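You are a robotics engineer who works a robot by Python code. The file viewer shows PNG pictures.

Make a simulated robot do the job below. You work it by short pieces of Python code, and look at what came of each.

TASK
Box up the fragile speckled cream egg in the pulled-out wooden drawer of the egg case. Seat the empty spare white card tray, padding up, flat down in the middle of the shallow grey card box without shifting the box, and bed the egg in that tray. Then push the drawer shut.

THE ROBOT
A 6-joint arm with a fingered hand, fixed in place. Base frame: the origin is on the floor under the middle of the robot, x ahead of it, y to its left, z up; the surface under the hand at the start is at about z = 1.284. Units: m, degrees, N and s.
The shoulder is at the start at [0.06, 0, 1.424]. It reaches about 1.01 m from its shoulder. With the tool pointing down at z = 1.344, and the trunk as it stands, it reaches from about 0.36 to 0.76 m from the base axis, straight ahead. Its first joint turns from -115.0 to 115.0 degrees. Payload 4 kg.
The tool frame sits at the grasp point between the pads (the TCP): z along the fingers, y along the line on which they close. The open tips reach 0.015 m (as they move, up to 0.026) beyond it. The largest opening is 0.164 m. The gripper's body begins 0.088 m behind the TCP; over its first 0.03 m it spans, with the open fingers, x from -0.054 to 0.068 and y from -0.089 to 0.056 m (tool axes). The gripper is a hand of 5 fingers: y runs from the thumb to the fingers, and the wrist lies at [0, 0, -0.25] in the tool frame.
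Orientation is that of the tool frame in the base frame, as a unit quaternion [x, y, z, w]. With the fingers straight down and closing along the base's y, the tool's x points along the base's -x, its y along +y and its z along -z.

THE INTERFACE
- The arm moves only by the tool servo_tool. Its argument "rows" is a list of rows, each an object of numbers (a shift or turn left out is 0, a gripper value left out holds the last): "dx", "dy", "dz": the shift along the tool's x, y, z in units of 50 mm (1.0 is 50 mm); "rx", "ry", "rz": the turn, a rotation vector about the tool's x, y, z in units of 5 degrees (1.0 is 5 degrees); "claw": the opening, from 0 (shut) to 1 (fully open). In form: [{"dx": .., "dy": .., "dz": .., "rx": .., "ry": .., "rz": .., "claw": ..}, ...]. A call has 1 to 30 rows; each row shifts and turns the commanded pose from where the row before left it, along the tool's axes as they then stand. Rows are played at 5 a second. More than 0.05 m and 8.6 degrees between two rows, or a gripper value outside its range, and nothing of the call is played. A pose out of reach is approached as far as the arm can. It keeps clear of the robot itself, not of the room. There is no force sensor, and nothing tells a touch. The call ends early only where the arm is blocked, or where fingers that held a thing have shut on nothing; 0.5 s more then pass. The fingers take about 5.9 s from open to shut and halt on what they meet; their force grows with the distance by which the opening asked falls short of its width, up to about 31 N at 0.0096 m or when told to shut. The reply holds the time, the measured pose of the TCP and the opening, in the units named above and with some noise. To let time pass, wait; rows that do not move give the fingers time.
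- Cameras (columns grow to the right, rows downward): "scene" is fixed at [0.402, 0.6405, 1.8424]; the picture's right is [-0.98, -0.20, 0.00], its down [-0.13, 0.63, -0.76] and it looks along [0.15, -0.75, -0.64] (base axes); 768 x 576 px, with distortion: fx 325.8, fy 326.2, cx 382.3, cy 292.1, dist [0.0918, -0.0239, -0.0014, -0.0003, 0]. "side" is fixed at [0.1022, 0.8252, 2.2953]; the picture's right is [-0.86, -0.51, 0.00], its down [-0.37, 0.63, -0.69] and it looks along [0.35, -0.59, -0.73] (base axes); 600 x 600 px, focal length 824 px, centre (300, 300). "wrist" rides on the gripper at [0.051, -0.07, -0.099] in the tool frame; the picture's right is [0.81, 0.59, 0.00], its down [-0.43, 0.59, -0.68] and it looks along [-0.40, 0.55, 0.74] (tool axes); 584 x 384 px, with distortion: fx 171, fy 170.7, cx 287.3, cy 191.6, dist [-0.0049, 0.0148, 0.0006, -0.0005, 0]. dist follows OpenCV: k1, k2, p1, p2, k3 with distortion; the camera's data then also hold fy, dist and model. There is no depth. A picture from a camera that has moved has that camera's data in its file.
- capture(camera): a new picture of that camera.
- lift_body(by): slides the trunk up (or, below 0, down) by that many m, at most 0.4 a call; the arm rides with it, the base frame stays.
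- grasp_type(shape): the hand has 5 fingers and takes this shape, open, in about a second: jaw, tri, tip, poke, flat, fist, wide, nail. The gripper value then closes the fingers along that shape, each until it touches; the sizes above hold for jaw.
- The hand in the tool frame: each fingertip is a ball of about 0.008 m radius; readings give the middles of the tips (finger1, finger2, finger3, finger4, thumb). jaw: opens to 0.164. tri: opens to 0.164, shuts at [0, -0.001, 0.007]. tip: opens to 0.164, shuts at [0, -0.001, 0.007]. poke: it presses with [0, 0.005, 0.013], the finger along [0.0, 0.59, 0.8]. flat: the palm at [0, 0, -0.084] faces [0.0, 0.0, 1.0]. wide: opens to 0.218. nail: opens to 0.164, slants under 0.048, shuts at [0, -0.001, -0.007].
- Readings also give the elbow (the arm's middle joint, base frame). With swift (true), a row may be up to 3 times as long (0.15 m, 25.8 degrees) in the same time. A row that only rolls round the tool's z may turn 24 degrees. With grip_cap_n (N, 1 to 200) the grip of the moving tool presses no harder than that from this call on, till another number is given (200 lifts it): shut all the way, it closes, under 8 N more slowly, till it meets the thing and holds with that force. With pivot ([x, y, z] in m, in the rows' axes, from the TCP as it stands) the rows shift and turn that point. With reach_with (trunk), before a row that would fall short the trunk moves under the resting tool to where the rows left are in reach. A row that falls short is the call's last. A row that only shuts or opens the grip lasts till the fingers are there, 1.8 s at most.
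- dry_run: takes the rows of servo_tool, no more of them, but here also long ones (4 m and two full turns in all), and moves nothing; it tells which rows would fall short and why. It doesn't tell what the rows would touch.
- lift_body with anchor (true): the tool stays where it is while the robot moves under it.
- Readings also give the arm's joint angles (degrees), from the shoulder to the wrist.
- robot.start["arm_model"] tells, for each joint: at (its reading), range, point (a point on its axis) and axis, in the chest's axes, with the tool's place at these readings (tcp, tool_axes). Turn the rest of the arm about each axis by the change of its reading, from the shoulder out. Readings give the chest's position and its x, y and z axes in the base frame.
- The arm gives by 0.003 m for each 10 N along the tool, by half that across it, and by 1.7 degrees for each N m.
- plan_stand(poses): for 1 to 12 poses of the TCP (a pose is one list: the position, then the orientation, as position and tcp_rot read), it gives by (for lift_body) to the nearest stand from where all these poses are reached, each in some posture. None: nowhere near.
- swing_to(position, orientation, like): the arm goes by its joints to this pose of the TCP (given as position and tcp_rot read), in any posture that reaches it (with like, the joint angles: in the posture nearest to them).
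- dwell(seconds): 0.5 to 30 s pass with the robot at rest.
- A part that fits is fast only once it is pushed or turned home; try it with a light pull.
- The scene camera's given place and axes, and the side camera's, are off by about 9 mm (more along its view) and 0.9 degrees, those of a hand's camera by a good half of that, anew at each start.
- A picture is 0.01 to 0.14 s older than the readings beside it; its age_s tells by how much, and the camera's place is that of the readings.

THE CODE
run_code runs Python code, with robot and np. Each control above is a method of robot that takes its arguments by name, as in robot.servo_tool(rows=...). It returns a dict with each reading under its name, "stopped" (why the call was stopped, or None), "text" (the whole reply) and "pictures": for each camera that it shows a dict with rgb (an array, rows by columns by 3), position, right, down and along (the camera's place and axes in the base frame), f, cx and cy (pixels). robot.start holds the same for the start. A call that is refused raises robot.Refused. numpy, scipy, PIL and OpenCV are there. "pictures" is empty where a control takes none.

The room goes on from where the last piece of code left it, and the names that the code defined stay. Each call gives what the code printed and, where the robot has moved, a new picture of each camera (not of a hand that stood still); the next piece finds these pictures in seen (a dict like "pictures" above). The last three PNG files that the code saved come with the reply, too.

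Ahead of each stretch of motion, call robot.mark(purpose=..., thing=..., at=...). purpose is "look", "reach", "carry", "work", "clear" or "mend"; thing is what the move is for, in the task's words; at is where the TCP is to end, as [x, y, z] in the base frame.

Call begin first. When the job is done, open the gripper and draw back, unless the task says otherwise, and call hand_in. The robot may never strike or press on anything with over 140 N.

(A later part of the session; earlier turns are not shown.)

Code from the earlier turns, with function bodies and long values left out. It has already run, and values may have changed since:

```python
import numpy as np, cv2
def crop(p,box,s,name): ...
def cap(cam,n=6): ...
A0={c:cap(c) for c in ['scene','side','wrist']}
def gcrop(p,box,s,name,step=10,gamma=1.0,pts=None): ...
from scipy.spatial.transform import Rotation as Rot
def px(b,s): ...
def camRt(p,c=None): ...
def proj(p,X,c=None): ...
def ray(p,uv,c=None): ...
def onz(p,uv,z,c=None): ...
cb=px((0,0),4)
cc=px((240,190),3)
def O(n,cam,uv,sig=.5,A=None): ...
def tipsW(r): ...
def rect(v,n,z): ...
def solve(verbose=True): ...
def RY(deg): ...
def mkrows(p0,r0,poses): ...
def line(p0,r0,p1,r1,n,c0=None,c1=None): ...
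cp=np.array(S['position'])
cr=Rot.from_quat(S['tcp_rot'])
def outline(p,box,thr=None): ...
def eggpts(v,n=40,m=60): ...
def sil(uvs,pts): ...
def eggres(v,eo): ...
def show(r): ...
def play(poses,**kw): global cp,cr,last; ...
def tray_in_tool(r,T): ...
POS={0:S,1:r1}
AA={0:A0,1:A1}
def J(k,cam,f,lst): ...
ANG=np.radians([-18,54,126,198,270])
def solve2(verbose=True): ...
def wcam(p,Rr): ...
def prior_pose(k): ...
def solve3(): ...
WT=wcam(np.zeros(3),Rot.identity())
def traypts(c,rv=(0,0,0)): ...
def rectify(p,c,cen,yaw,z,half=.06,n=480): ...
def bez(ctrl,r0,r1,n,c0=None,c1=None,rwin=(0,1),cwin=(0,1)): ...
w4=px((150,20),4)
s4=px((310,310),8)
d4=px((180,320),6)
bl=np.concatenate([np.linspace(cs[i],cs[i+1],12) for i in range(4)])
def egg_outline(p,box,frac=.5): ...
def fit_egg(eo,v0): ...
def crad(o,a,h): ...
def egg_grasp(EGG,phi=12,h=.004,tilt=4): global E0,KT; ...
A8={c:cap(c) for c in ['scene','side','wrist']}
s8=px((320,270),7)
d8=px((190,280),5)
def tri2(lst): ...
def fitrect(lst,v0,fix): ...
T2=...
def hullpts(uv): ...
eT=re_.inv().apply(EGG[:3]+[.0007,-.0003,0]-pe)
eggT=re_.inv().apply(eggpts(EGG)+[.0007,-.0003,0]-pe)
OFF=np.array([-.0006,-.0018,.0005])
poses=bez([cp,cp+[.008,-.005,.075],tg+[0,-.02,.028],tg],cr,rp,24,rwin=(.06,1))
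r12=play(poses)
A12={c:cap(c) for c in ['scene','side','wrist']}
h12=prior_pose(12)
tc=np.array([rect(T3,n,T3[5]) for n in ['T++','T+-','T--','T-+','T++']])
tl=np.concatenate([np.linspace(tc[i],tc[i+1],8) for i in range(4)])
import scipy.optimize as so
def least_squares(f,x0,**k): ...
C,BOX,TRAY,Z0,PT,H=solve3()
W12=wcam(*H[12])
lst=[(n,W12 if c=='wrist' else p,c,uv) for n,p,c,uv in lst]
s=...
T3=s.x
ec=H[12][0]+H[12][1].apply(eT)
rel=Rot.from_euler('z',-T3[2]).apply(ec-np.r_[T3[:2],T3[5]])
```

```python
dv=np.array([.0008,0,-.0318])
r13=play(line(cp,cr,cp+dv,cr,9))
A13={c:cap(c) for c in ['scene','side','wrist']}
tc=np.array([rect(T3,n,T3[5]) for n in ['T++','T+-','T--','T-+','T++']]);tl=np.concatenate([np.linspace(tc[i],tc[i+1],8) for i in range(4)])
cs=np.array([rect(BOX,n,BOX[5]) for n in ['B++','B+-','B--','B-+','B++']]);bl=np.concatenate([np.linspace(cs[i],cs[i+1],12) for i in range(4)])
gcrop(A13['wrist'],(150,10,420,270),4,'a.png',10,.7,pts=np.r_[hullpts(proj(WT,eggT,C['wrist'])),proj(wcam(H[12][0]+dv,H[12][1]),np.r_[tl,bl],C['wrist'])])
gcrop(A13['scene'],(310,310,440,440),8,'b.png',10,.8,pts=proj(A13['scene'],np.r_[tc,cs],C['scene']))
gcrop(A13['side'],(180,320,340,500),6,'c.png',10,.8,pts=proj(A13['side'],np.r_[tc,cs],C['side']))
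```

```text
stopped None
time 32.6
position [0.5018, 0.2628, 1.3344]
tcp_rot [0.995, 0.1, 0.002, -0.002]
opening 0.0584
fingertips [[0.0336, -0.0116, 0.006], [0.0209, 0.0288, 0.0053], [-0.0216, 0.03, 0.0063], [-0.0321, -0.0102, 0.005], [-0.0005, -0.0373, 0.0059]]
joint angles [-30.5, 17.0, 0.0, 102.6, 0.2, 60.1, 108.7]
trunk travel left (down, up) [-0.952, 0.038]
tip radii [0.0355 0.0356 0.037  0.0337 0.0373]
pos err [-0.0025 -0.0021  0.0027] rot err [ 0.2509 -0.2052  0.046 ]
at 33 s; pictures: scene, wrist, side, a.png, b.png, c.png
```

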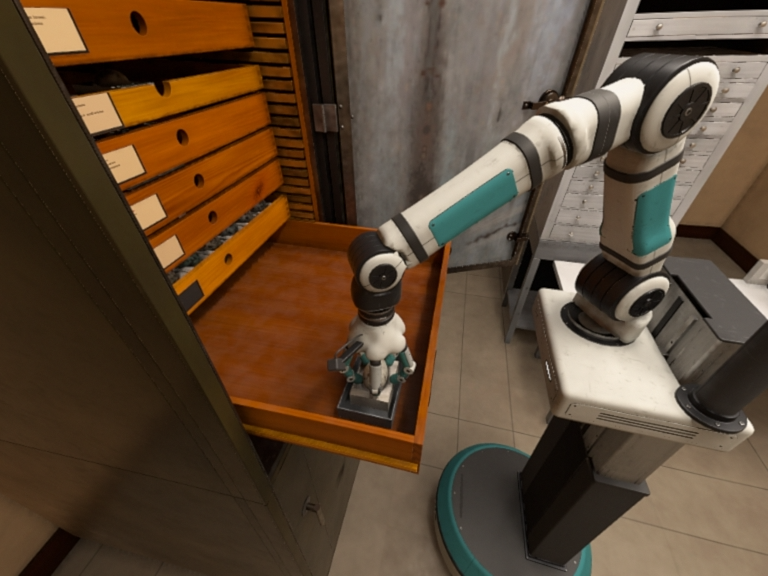

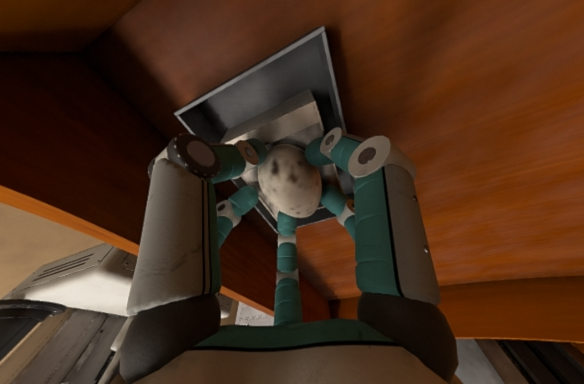

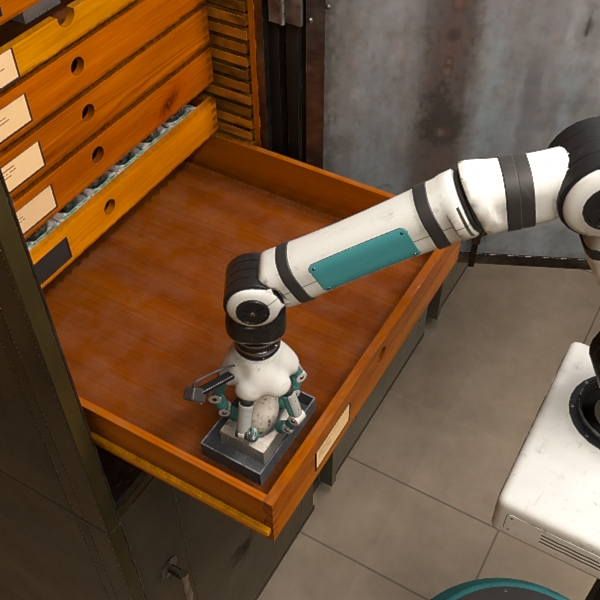

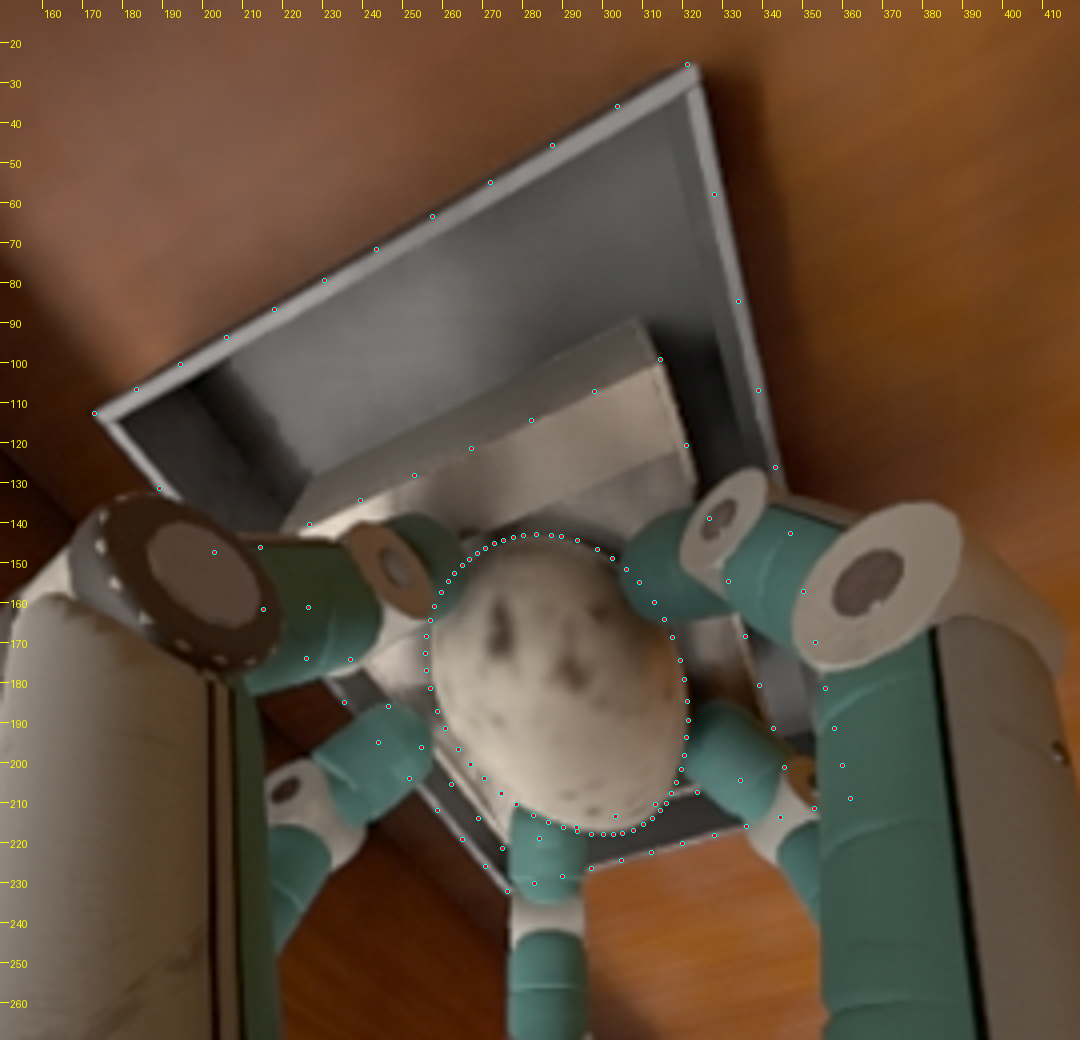

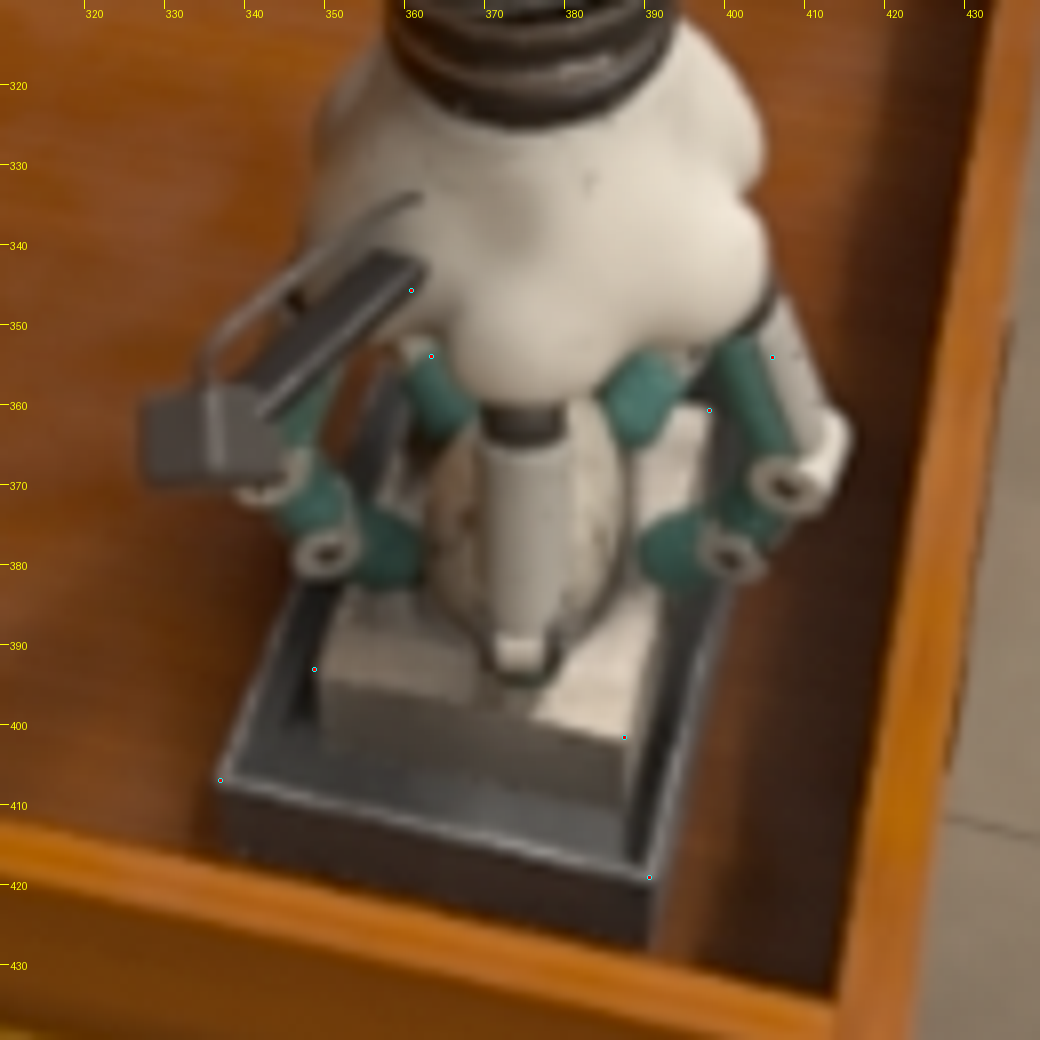

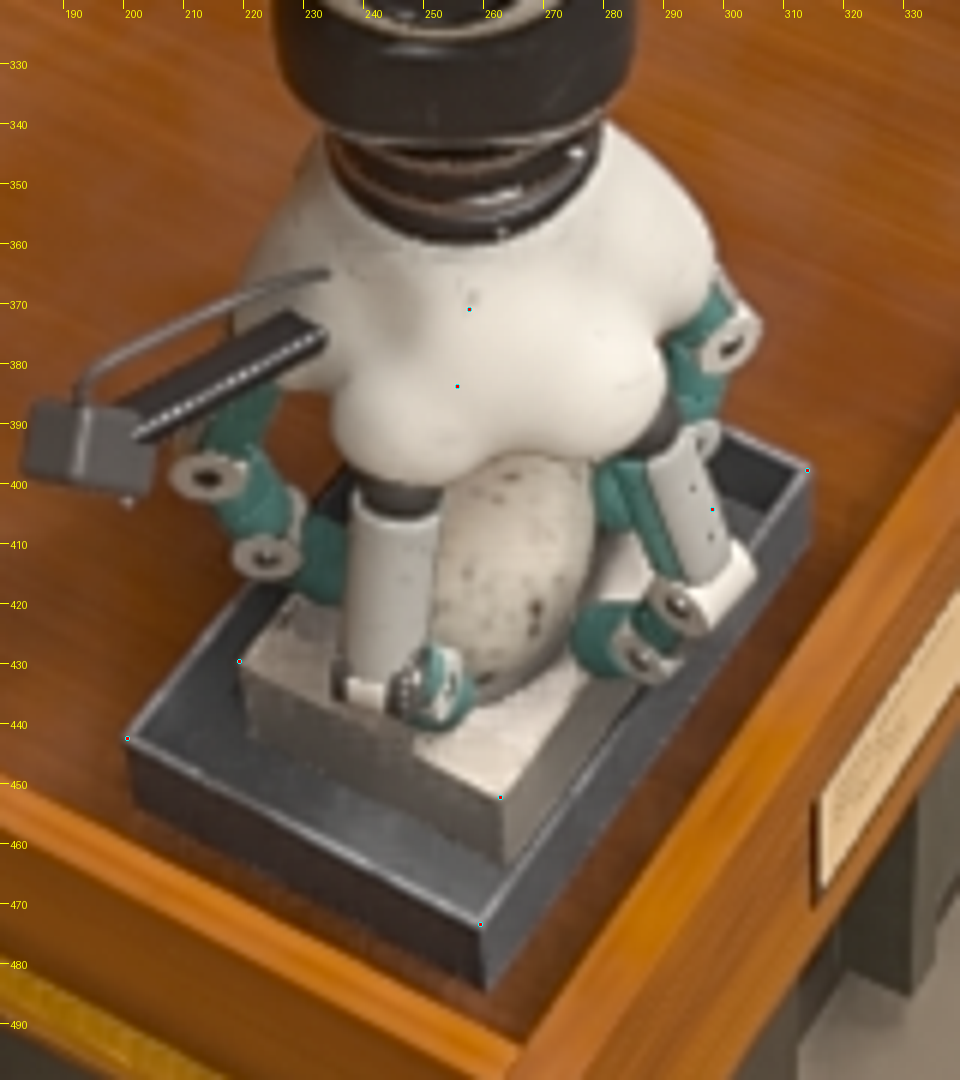

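```python
w13=px((150,10),4)
L=[(rect(BOX,'B++',BOX[5]),w13(692,75)),(rect(BOX,'B-+',BOX[5]),w13(105,417)),(rect(T3,'T++',T3[5]),w13(661,360)),(rect(T3,'T++',1.2853),w13(638,316))]
s=so.least_squares(lambda p:np.concatenate([proj(wcam(p,H[12][1]),X,C['wrist'])[0]-uv for X,uv in L]),H[12][0]+dv);print(s.x,s.fun,prior_pose.__name__)
a=np.hstack([A12['wrist']['rgb'][120:260,160:400],A13['wrist']['rgb'][120:260,160:400]])
g=lambda A:cv2.cvtColor(A['wrist']['rgb'],cv2.COLOR_RGB2GRAY).astype(np.float32)
for nm,(x,y) in dict(thumbPIP=(200,154),thumbDIP=(249,151),f1PIP=(366,155),f1DIP=(329,139),f4DIP=(221,206),spot=(283,172)).items():
    t=g(A12)[y-8:y+9,x-8:x+9] if nm!='spot' else g(A12)[y-14:y+15,x-14:x+15];u=g(A13)[y-8:y+9,x-8:x+9] if nm!='spot' else g(A13)[y-14:y+15,x-14:x+15]
    try: print(nm,cv2.findTransformECC(t,u,np.eye(2,3,dtype=np.float32),cv2.MOTION_TRANSLATION,(3,100,1e-6),None,1)[1][:,2])
    except Exception as e: print(nm,'fail')
# cabinet geometry
def onplane(p,uv,c,ax,v):
    t,d=ray(p,uv,C[c]);return t+d*(v-t[ax])/d[ax]
for nm,uv in dict(hole=cc(425,493),lab1=cc(331,637),lab2=cc(228,843),lab3=cc(227,790),bot=cc(655,207)).items(): print(nm,onplane(A0['side'],uv,'side',0,.4005))
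for nm,uv in dict(runner_front=cb(1015,560),frame=cb(1045,583),steel=cb(1090,605),closed_r=cb(872,520),closed_rt=cb(864,400)).items(): print(nm,onplane(A0['side'],uv,'side',1,-.222))
```

```text
[0.5032 0.2625 1.3333] [-0.7163 -0.0627  0.0355 -0.1377  0.5008  0.8625  0.4081 -0.8202] prior_pose
thumbPIP [-0.8211 -0.3127]
thumbDIP [-0.2268 -0.0924]
f1PIP [0.0888 0.1241]
f1DIP [-0.478   0.2095]
f4DIP [0.0123 0.1673]
spot [0.1614 0.0728]
hole [0.4005 0.0884 1.3402]
lab1 [0.4005 0.1886 1.3384]
lab2 [0.4005 0.2876 1.2951]
lab3 [0.4005 0.2891 1.342 ]
bot [ 0.4005 -0.2283  1.2724]
runner_front [ 0.8215 -0.222   1.3829]
frame [ 0.8055 -0.222   1.3757]
steel [ 0.7811 -0.222   1.3721]
closed_r [ 0.9021 -0.222   1.3771]
closed_rt [ 0.9    -0.222   1.4439]
at 33 s; pictures: none, as the robot has not moved
```

```python
r14=play(line(cp,cr,cp+[0,-.0005,-.0016],cr,2))
robot.mark(purpose='clear',thing='fragile speckled cream egg',at=[float(cp[0]),float(cp[1]),1.41])
r14=play([(cp,cr,.44)])
A14={c:cap(c) for c in ['scene','side','wrist']}
gcrop(A14['wrist'],(150,10,420,270),4,'a.png',10,.7,pts=np.r_[hullpts(proj(WT,eggT,C['wrist'])),proj(wcam(H[12][0]+dv,H[12][1]),np.r_[tl,bl],C['wrist'])])
gcrop(A14['scene'],(310,310,440,440),8,'b.png',10,.8,pts=proj(A13['scene'],np.r_[tc,cs],C['scene']))
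gcrop(A14['side'],(180,320,340,500),6,'c.png',10,.8,pts=proj(A13['side'],np.r_[tc,cs],C['side']))
```

```text
stopped None
time 33.1
position [0.5035, 0.2621, 1.3325]
tcp_rot [0.995, 0.101, 0.001, -0.004]
opening 0.0589
fingertips [[0.0336, -0.0116, 0.006], [0.0209, 0.0288, 0.0053], [-0.0216, 0.03, 0.0063], [-0.0321, -0.0102, 0.005], [-0.0005, -0.0373, 0.0059]]
joint angles [-30.3, 17.1, 0.0, 102.6, 0.4, 60.0, 108.5]
trunk travel left (down, up) [-0.952, 0.038]
tip radii [0.0355 0.0356 0.037  0.0337 0.0373]
pos err [-0.0008 -0.0023  0.0024] rot err [ 0.4674 -0.0684  0.1601]
stopped None
time 34.8
position [0.5036, 0.2625, 1.3321]
tcp_rot [0.995, 0.101, 0.002, -0.005]
opening 0.0749
fingertips [[0.0389, -0.0126, 0.0056], [0.0242, 0.0329, 0.0063], [-0.0253, 0.035, 0.0058], [-0.0405, -0.0134, 0.0061], [0.0, -0.0463, 0.0059]]
joint angles [-30.3, 17.0, 0.0, 102.7, 0.5, 59.8, 108.5]
trunk travel left (down, up) [-0.952, 0.038]
tip radii [0.0409 0.0408 0.0432 0.0427 0.0463]
pos err [-0.0007 -0.0019  0.002 ] rot err [ 0.5929 -0.171   0.1601]
at 35 s; pictures: scene, wrist, side, a.png, b.png, c.png
```

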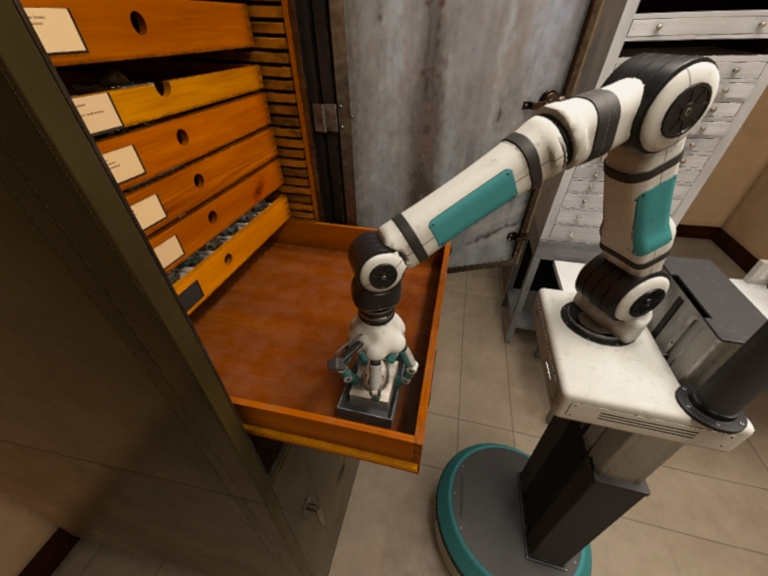

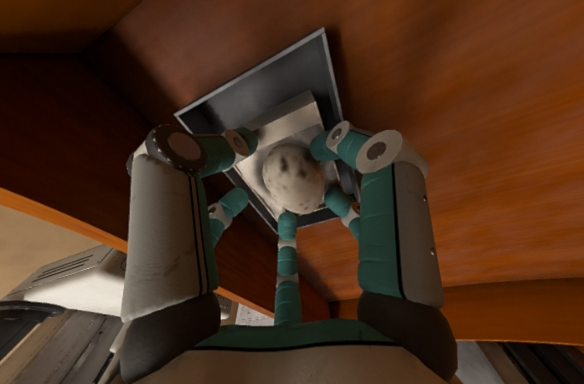

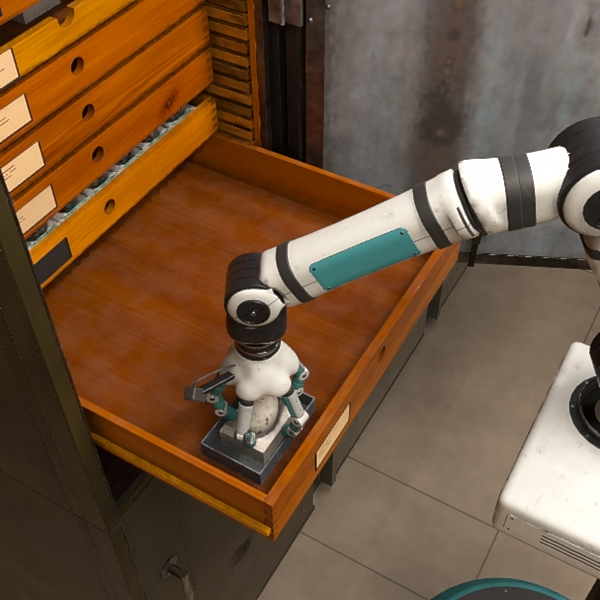

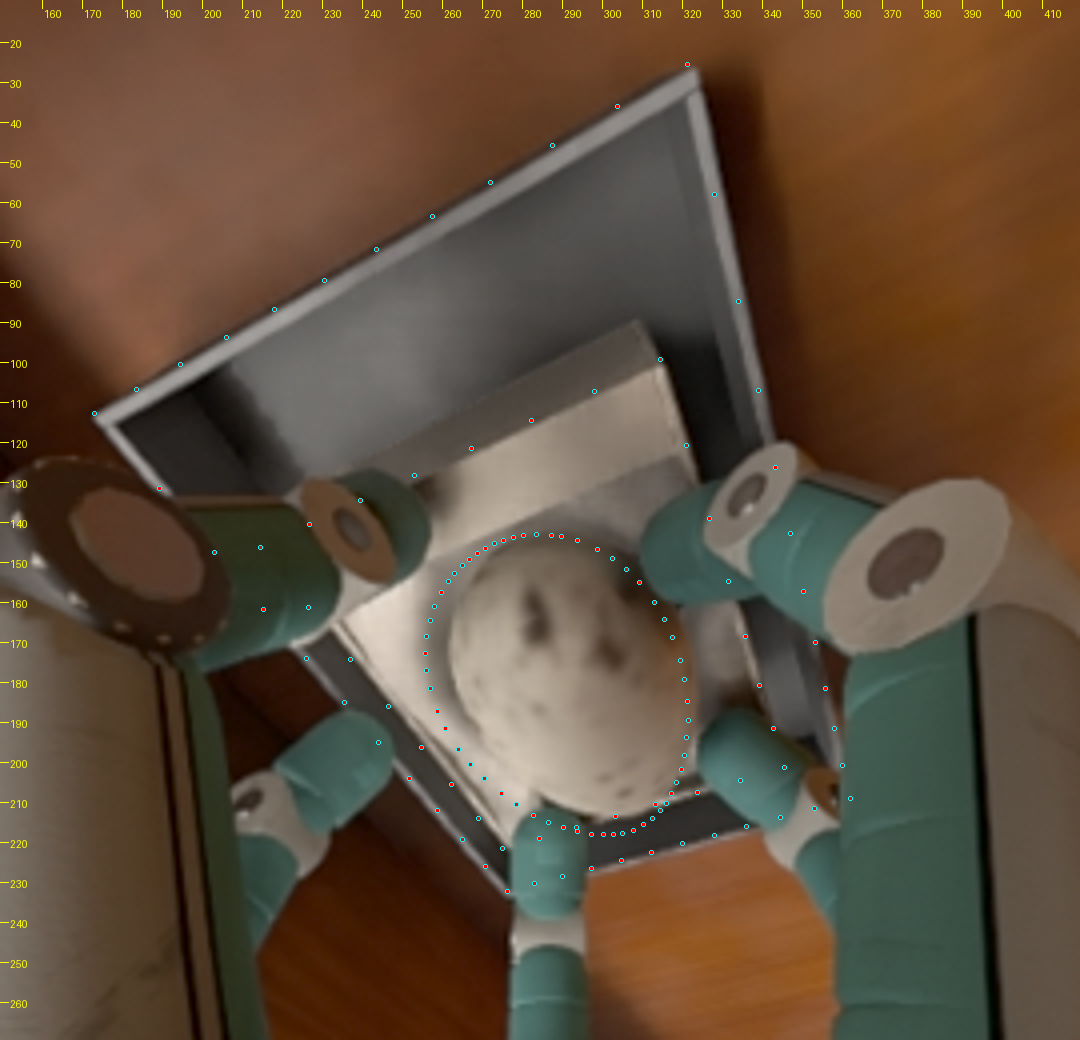

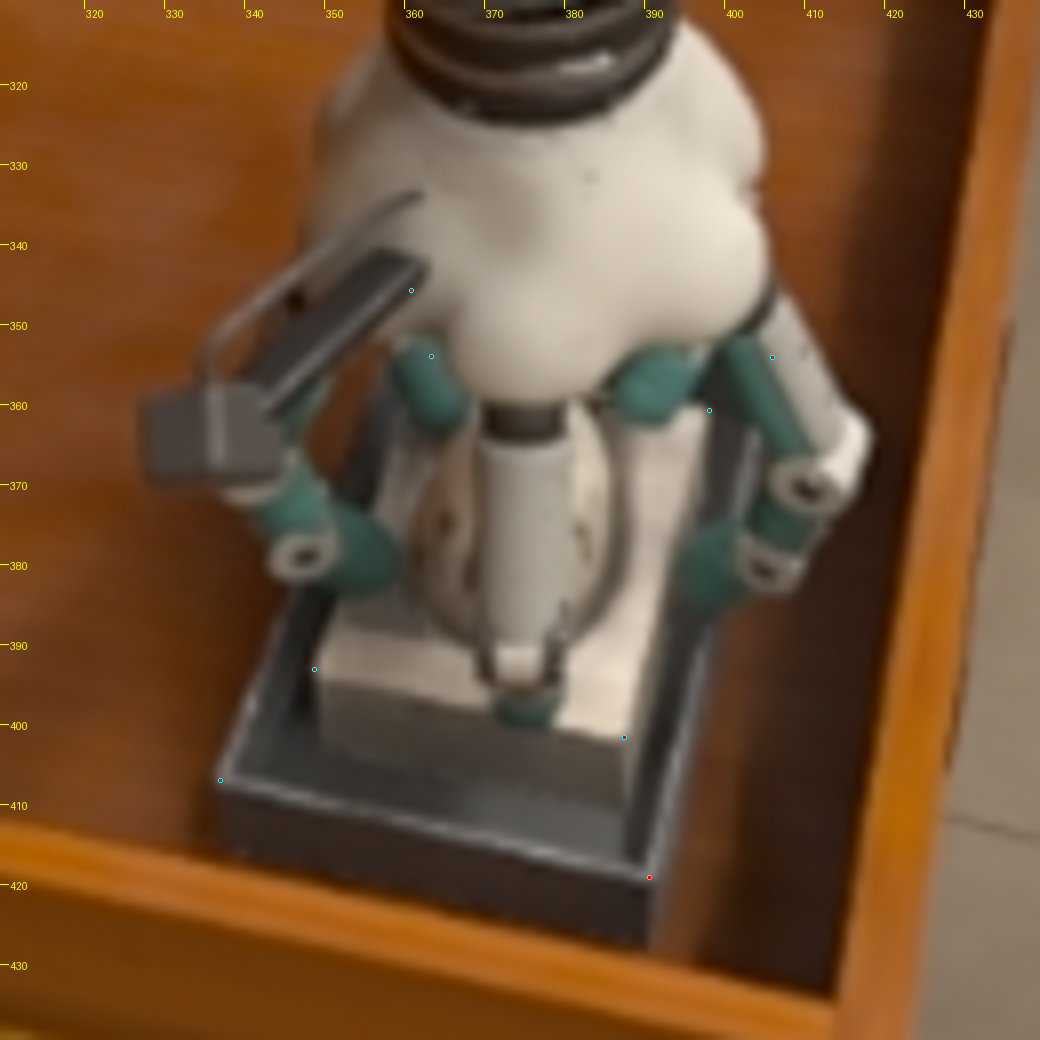

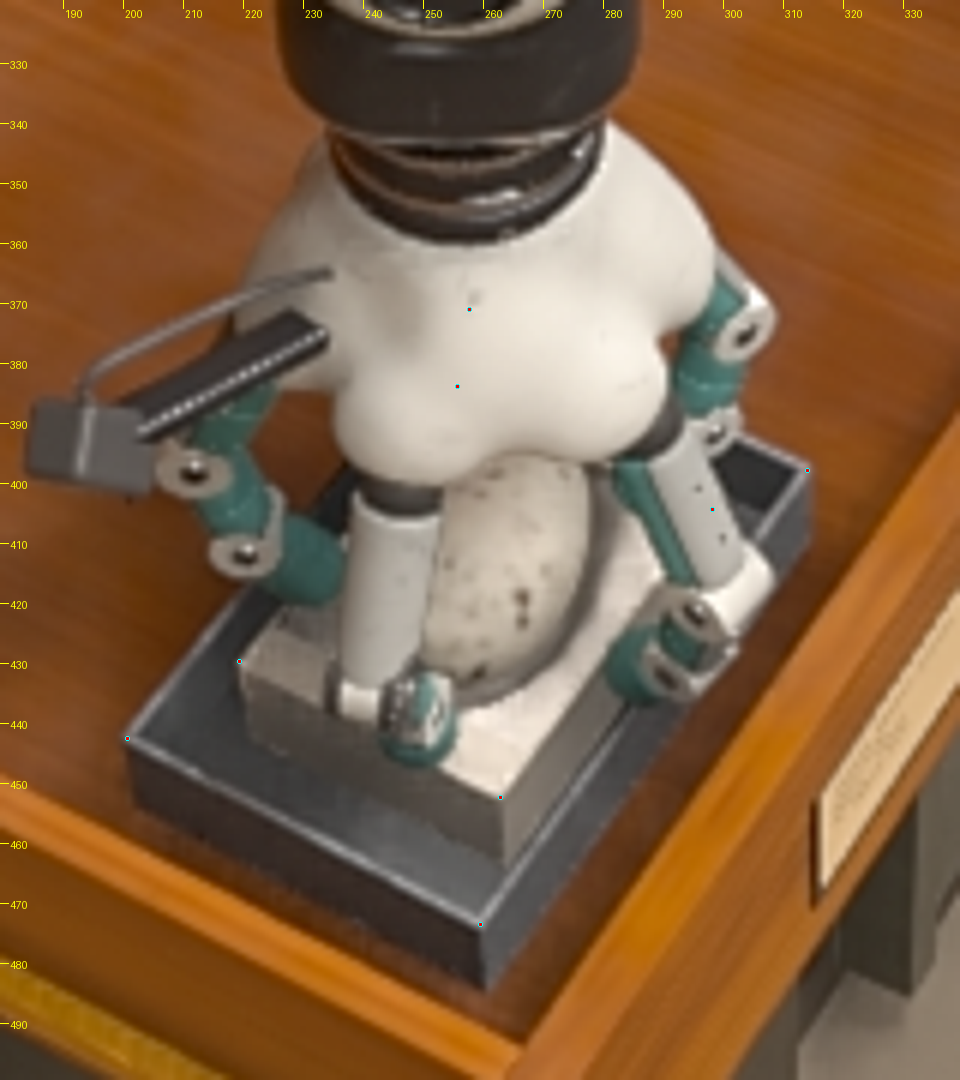

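```python
def RP(t): return Rot.from_euler('y',-t,degrees=True)*RY(-162)
TIP=np.array([.0375*np.cos(np.radians(18)),.0375*np.sin(np.radians(18)),.015])
def pushpose(x,t,z=1.325,y=.148): return np.array([x,y,z])-RP(t).apply(TIP)-OFF,RP(t)
OFF=np.array([-.0008,-.002,.0005])
p_up,r_up=pushpose(.378,3,1.398)
poses=bez([cp,cp+[0,0,.11],p_up+[.09,.06,.045],p_up],cr,r_up,16,rwin=(.3,1))
for p,R,c in poses:
    tp=p+R.apply(np.c_[.044*np.cos(ANG),.044*np.sin(ANG),.006+0*ANG]);pip=p+R.apply(np.c_[.069*np.cos(ANG),.069*np.sin(ANG),-.042+0*ANG]);print(p,tp[tp[:,0].argmin()],pip[pip[:,0].argmin()])
chk=[pushpose(x,t)+(None,) for x,t in [(.378,3),(.392,4),(.45,11),(.5,17),(.6,28),(.7,36),(.8,40),(.9,40)]]
print(robot.dry_run(rows=mkrows(cp,cr,poses+chk))['text'])
```

```text
[0.5042 0.2644 1.3331] [0.4605 0.2695 1.3271] [0.4357 0.2723 1.3751]
[0.504  0.2642 1.3416] [0.4603 0.2693 1.3356] [0.4354 0.2721 1.3836]
[0.5029 0.2634 1.3548] [0.4592 0.2685 1.3488] [0.4343 0.2713 1.3968]
[0.4999 0.2613 1.3715] [0.4562 0.2663 1.3655] [0.4314 0.2692 1.4135]
[0.4938 0.2568 1.3903] [0.4501 0.2618 1.3843] [0.4252 0.2647 1.4323]
[0.483  0.2489 1.4085] [0.4392 0.2538 1.4024] [0.4143 0.2566 1.4503]
[0.4672 0.2376 1.4228] [0.4234 0.2421 1.4165] [0.3983 0.2447 1.4644]
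[0.4481 0.224  1.4312] [0.4043 0.228  1.4247] [0.3789 0.2303 1.4724]
[0.4278 0.2097 1.4341] [0.384  0.2131 1.4273] [0.3583 0.2151 1.4749]
[0.408  0.1959 1.433 ] [0.3642 0.1986 1.4259] [0.3381 0.2003 1.4733]
[0.3896 0.1832 1.4294] [0.3458 0.1853 1.422 ] [0.3194 0.1865 1.4692]
[0.3733 0.1721 1.4244] [0.3296 0.1735 1.4168] [0.3028 0.1744 1.4639]
[0.3598 0.1629 1.4193] [0.3161 0.1638 1.4114] [0.289  0.1643 1.4583]
[0.3495 0.1559 1.4148] [0.3058 0.1564 1.4067] [0.2785 0.1566 1.4534]
[0.3429 0.1515 1.4117] [0.2992 0.1517 1.4034] [0.2718 0.1517 1.4501]
[0.3406 0.15   1.4105] [0.2969 0.15   1.4022] [0.2695 0.15   1.4488]
would fall short: row 14, 15, 16, 17 (row 14: joint 2 at its end (1 is at the shoulder); short by 0.008 m and 0.0 degrees; another posture of the arm reaches the last pose; with reach_with the robot looks for a place from which the rows are in reach)
fingertips at the last pose, as now bent (base frame): [[0.89, 0.172, 1.329], [0.89, 0.124, 1.329], [0.855, 0.107, 1.299], [0.833, 0.148, 1.281], [0.854, 0.192, 1.299]]
at 35 s; pictures: scene, wrist, side
```

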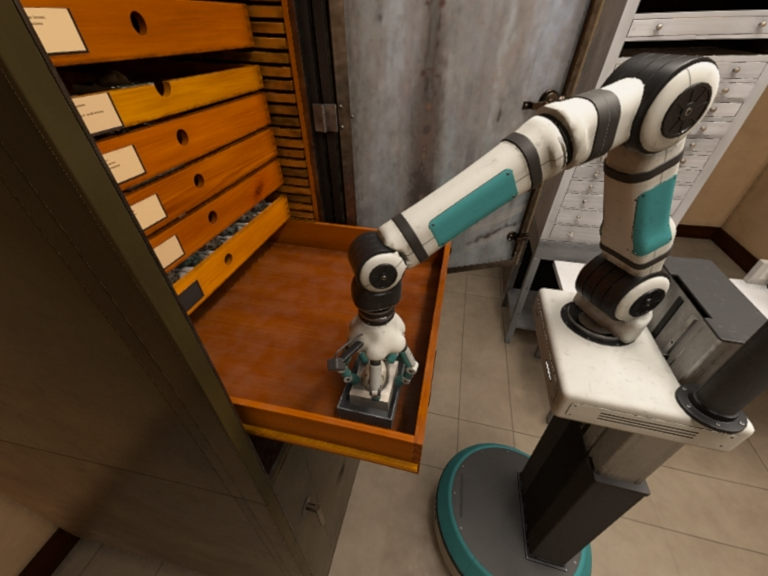

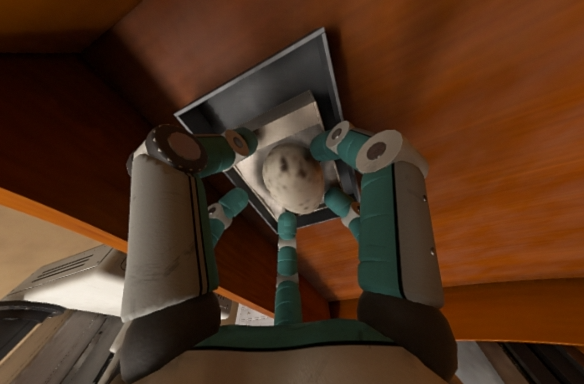

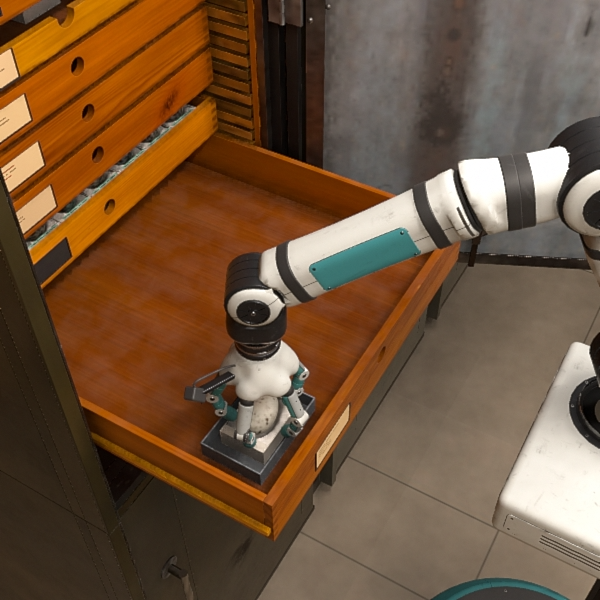

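```python
def pushpose(x,t,z=1.34,y=.153): return np.array([x,y,z])-RP(t).apply(TIP)-OFF,RP(t)
for yy in [.175,.19,.2]:
    p_up,r_up=pushpose(.379,0,1.396,yy)
    poses=bez([cp,cp+[0,0,.11],p_up+[.09,.045,.04],p_up],cr,r_up,15,rwin=(.3,1))
    chk=[pushpose(x,t)+(None,) for x,t in [(.38,0),(.392,1.5),(.45,10),(.5,16),(.6,27),(.7,35),(.8,40),(.9,40)]]
    d=robot.dry_run(rows=mkrows(cp,cr,poses+chk))['text'];print(yy,d)
```

```text
0.175 every row is in reach
fingertips at the last pose, as now bent (base frame): [[0.89, 0.177, 1.344], [0.89, 0.129, 1.344], [0.855, 0.112, 1.314], [0.833, 0.153, 1.296], [0.854, 0.196, 1.314]]
0.19 every row is in reach
fingertips at the last pose, as now bent (base frame): [[0.89, 0.177, 1.344], [0.89, 0.128, 1.344], [0.855, 0.111, 1.314], [0.833, 0.153, 1.296], [0.854, 0.196, 1.314]]
0.2 every row is in reach
fingertips at the last pose, as now bent (base frame): [[0.89, 0.177, 1.344], [0.89, 0.129, 1.344], [0.855, 0.112, 1.314], [0.833, 0.153, 1.296], [0.854, 0.196, 1.314]]
at 35 s; pictures: scene, wrist, side
```

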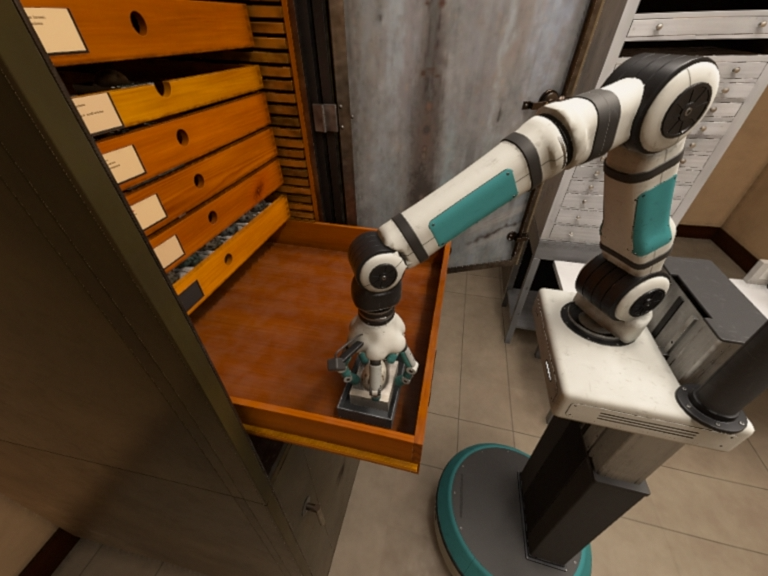

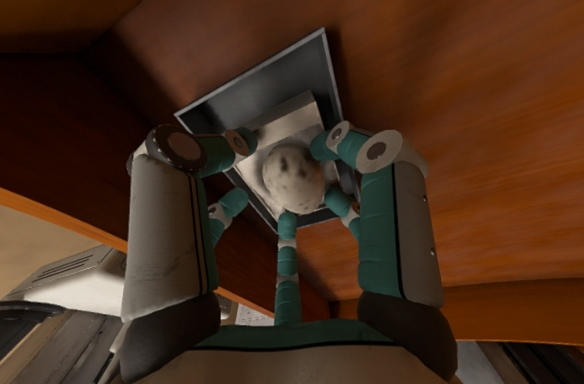

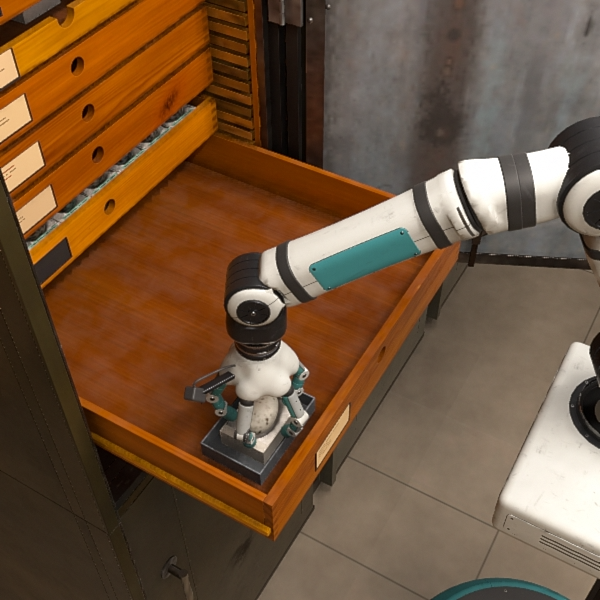

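```python
p_up,r_up=pushpose(.379,0,1.396,.18)
poses=bez([cp,cp+[0,0,.11],p_up+[.09,.045,.04],p_up],cr,r_up,15,rwin=(.3,1))
robot.mark(purpose='reach',thing='pulled-out wooden drawer',at=[float(v) for v in pushpose(.385,0)[0]])
r15=play(poses,grip_cap_n=200)
if r15['stopped'] is None:
    r15=robot.grasp_type(shape='flat');show(r15)
A15={c:cap(c) for c in ['scene','side','wrist']}
gcrop(A15['scene'],(310,310,440,440),8,'b.png',10,.9,pts=proj(A13['scene'],np.r_[tc,cs],C['scene']))
gcrop(A15['side'],(180,320,340,500),6,'c.png',10,.9,pts=proj(A13['side'],np.r_[tc,cs],C['side']))
```

```text
stopped stopped in row 3: the held thing left the tool; the commanded pose is now the measured one
time 35.8
position [0.5009, 0.2619, 1.3511]
tcp_rot [0.995, 0.101, 0.001, 0.0]
opening 0.0705
fingertips [[0.0423, -0.0149, 0.0059], [0.0251, 0.0343, 0.0064], [-0.026, 0.0356, 0.0068], [-0.0421, -0.0131, 0.0071], [-0.0002, -0.0438, 0.007]]
joint angles [-30.5, 15.7, 0.0, 101.6, 0.1, 62.3, 108.8]
trunk travel left (down, up) [-0.952, 0.038]
tip radii [0.0448 0.0425 0.0441 0.0441 0.0438]
pos err [ 0.1586  0.0799 -0.0594] rot err [ 0.0179 -0.1132 -6.4078]
at 36 s; pictures: scene, wrist, side, b.png, c.png
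```

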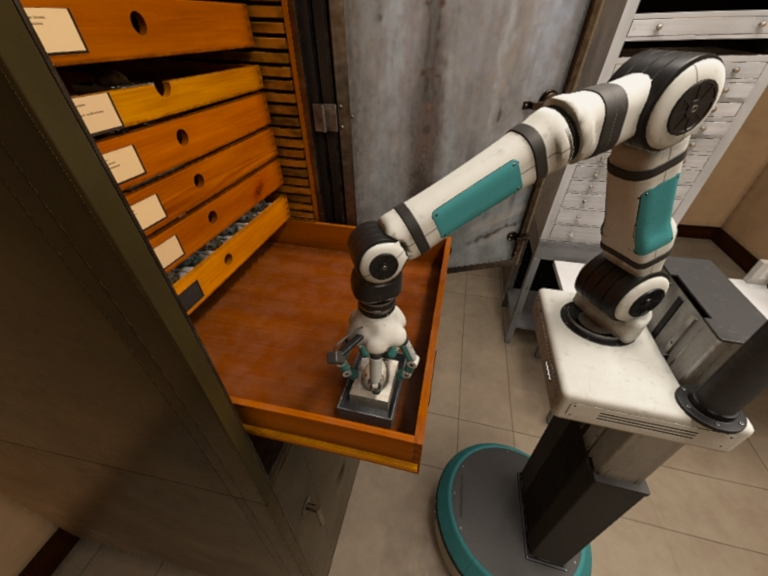

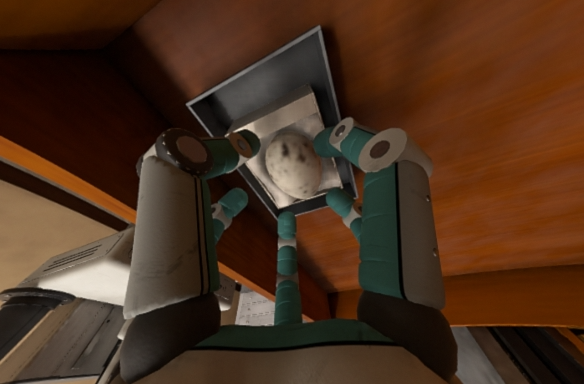

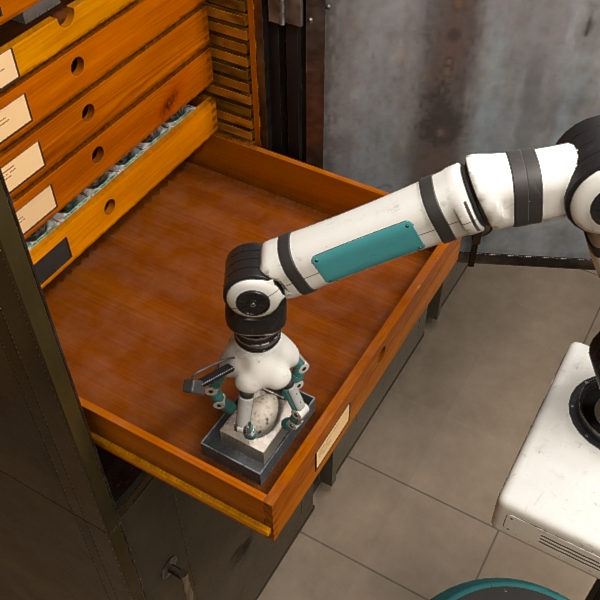

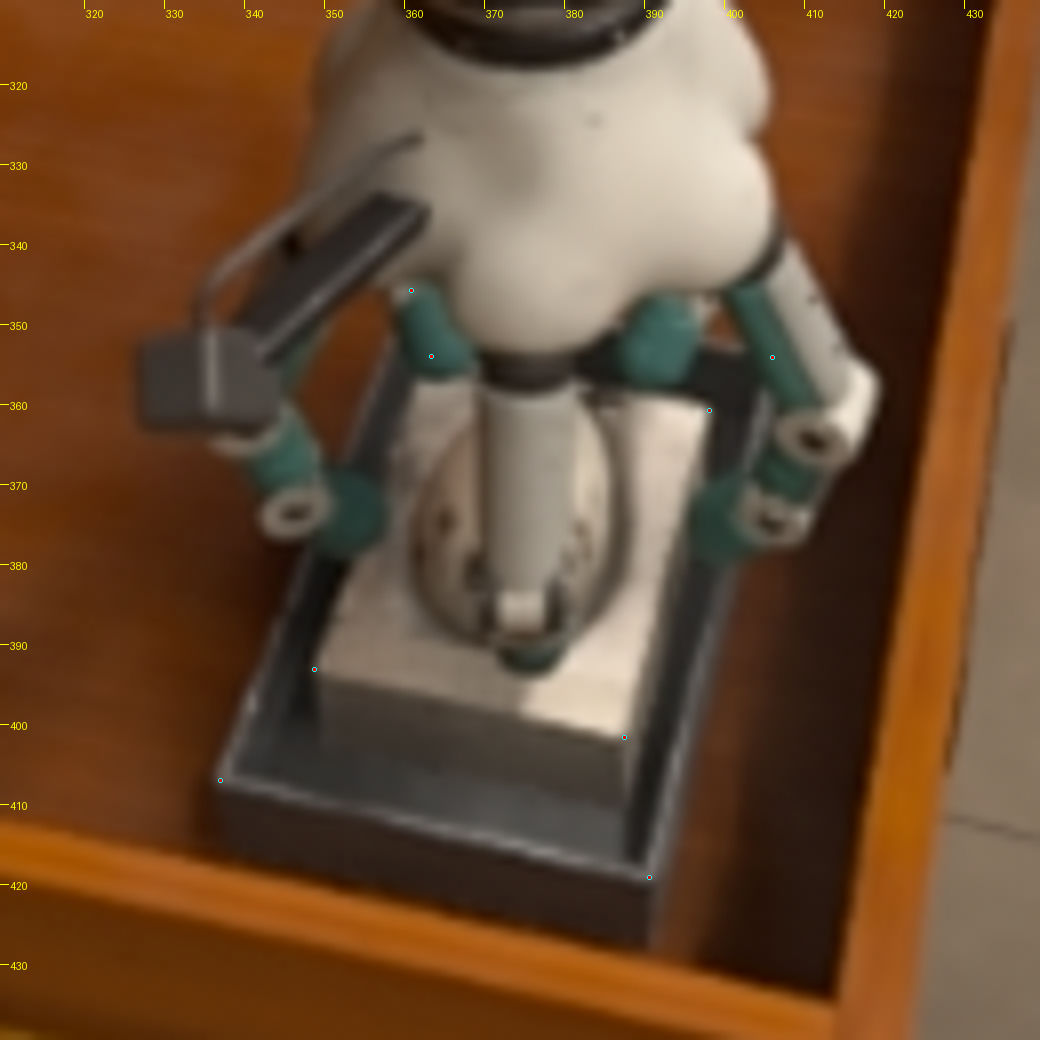

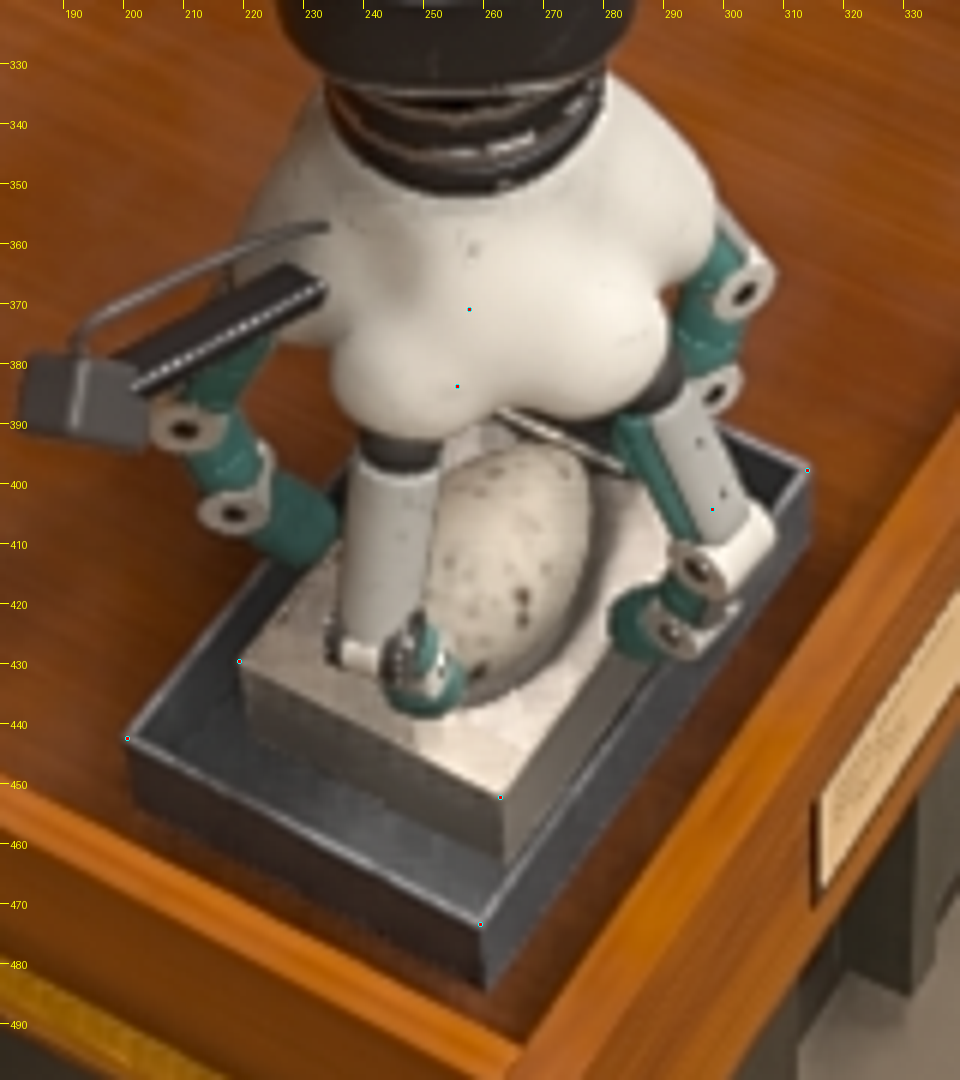

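```python
import re,ast
d=robot.dry_run(rows=[{'dx':0}])['text'];tp=np.array(ast.literal_eval(d[d.index('[['):]))
cr=Rot.from_quat(r15['tcp_rot']);cp=(tp-cr.apply(np.array(r15['fingertips']))).mean(0);print(cp,r15['position'])
cp=(cp+np.array(r15['position']))/2
OFF=np.zeros(3)
p_up,r_up=pushpose(.379,0,1.396,.18)
poses=bez([cp,cp+[0,0,.085],p_up+[.09,.045,.04],p_up],cr,r_up,14,rwin=(.2,1))
d=robot.dry_run(rows=mkrows(cp,cr,poses))['text'];print(d);assert d.startswith('every')
r15=play(poses)
if r15['stopped'] is None:
    r15=robot.grasp_type(shape='flat');show(r15)
A15={c:cap(c) for c in ['scene','side','wrist']}
gcrop(A15['scene'],(310,310,440,440),8,'b.png',10,.9,pts=proj(A13['scene'],np.r_[tc,cs],C['scene']))
gcrop(A15['side'],(180,320,340,500),6,'c.png',10,.9,pts=proj(A13['side'],np.r_[tc,cs],C['side']))
```

```text
[0.502  0.2625 1.351 ] [0.5009, 0.2619, 1.3511]
every row is in reach
fingertips at the last pose, as now bent (base frame): [[0.378, 0.206, 1.405], [0.377, 0.154, 1.404], [0.328, 0.139, 1.403], [0.298, 0.179, 1.403], [0.329, 0.222, 1.403]]
stopped None
time 39.4
position [0.3422, 0.1799, 1.4105]
tcp_rot [0.988, 0.155, 0.003, -0.001]
opening 0.0705
fingertips [[0.0423, -0.0149, 0.0059], [0.0251, 0.0343, 0.0064], [-0.026, 0.0356, 0.0068], [-0.0421, -0.0131, 0.0071], [-0.0002, -0.0438, 0.007]]
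joint angles [-32.2, -15.7, 0.0, 127.5, 0.1, 67.7, 104.3]
trunk travel left (down, up) [-0.952, 0.038]
tip radii [0.0448 0.0425 0.0441 0.0441 0.0438]
pos err [ 0.0007 -0.0001 -0.0005] rot err [ 0.1669 -0.3216 -0.1679]
stopped None
time 40.3
position [0.3423, 0.1799, 1.4105]
tcp_rot [0.988, 0.155, 0.003, -0.001]
opening 0.0
fingertips [[0.0284, -0.0054, 0.0154], [0.0155, 0.0232, 0.0147], [-0.0147, 0.0236, 0.0156], [-0.0276, -0.0023, 0.0144], [-0.0002, 0.0222, -0.0078]]
joint angles [-32.2, -15.7, 0.0, 127.5, 0.1, 67.7, 104.3]
trunk travel left (down, up) [-0.952, 0.038]
tip radii [0.0289 0.0279 0.0278 0.0277 0.0222]
pos err [ 0.0008 -0.0001 -0.0005] rot err [ 0.1669 -0.3216 -0.1679]
at 40 s; pictures: scene, wrist, side, b.png, c.png
```

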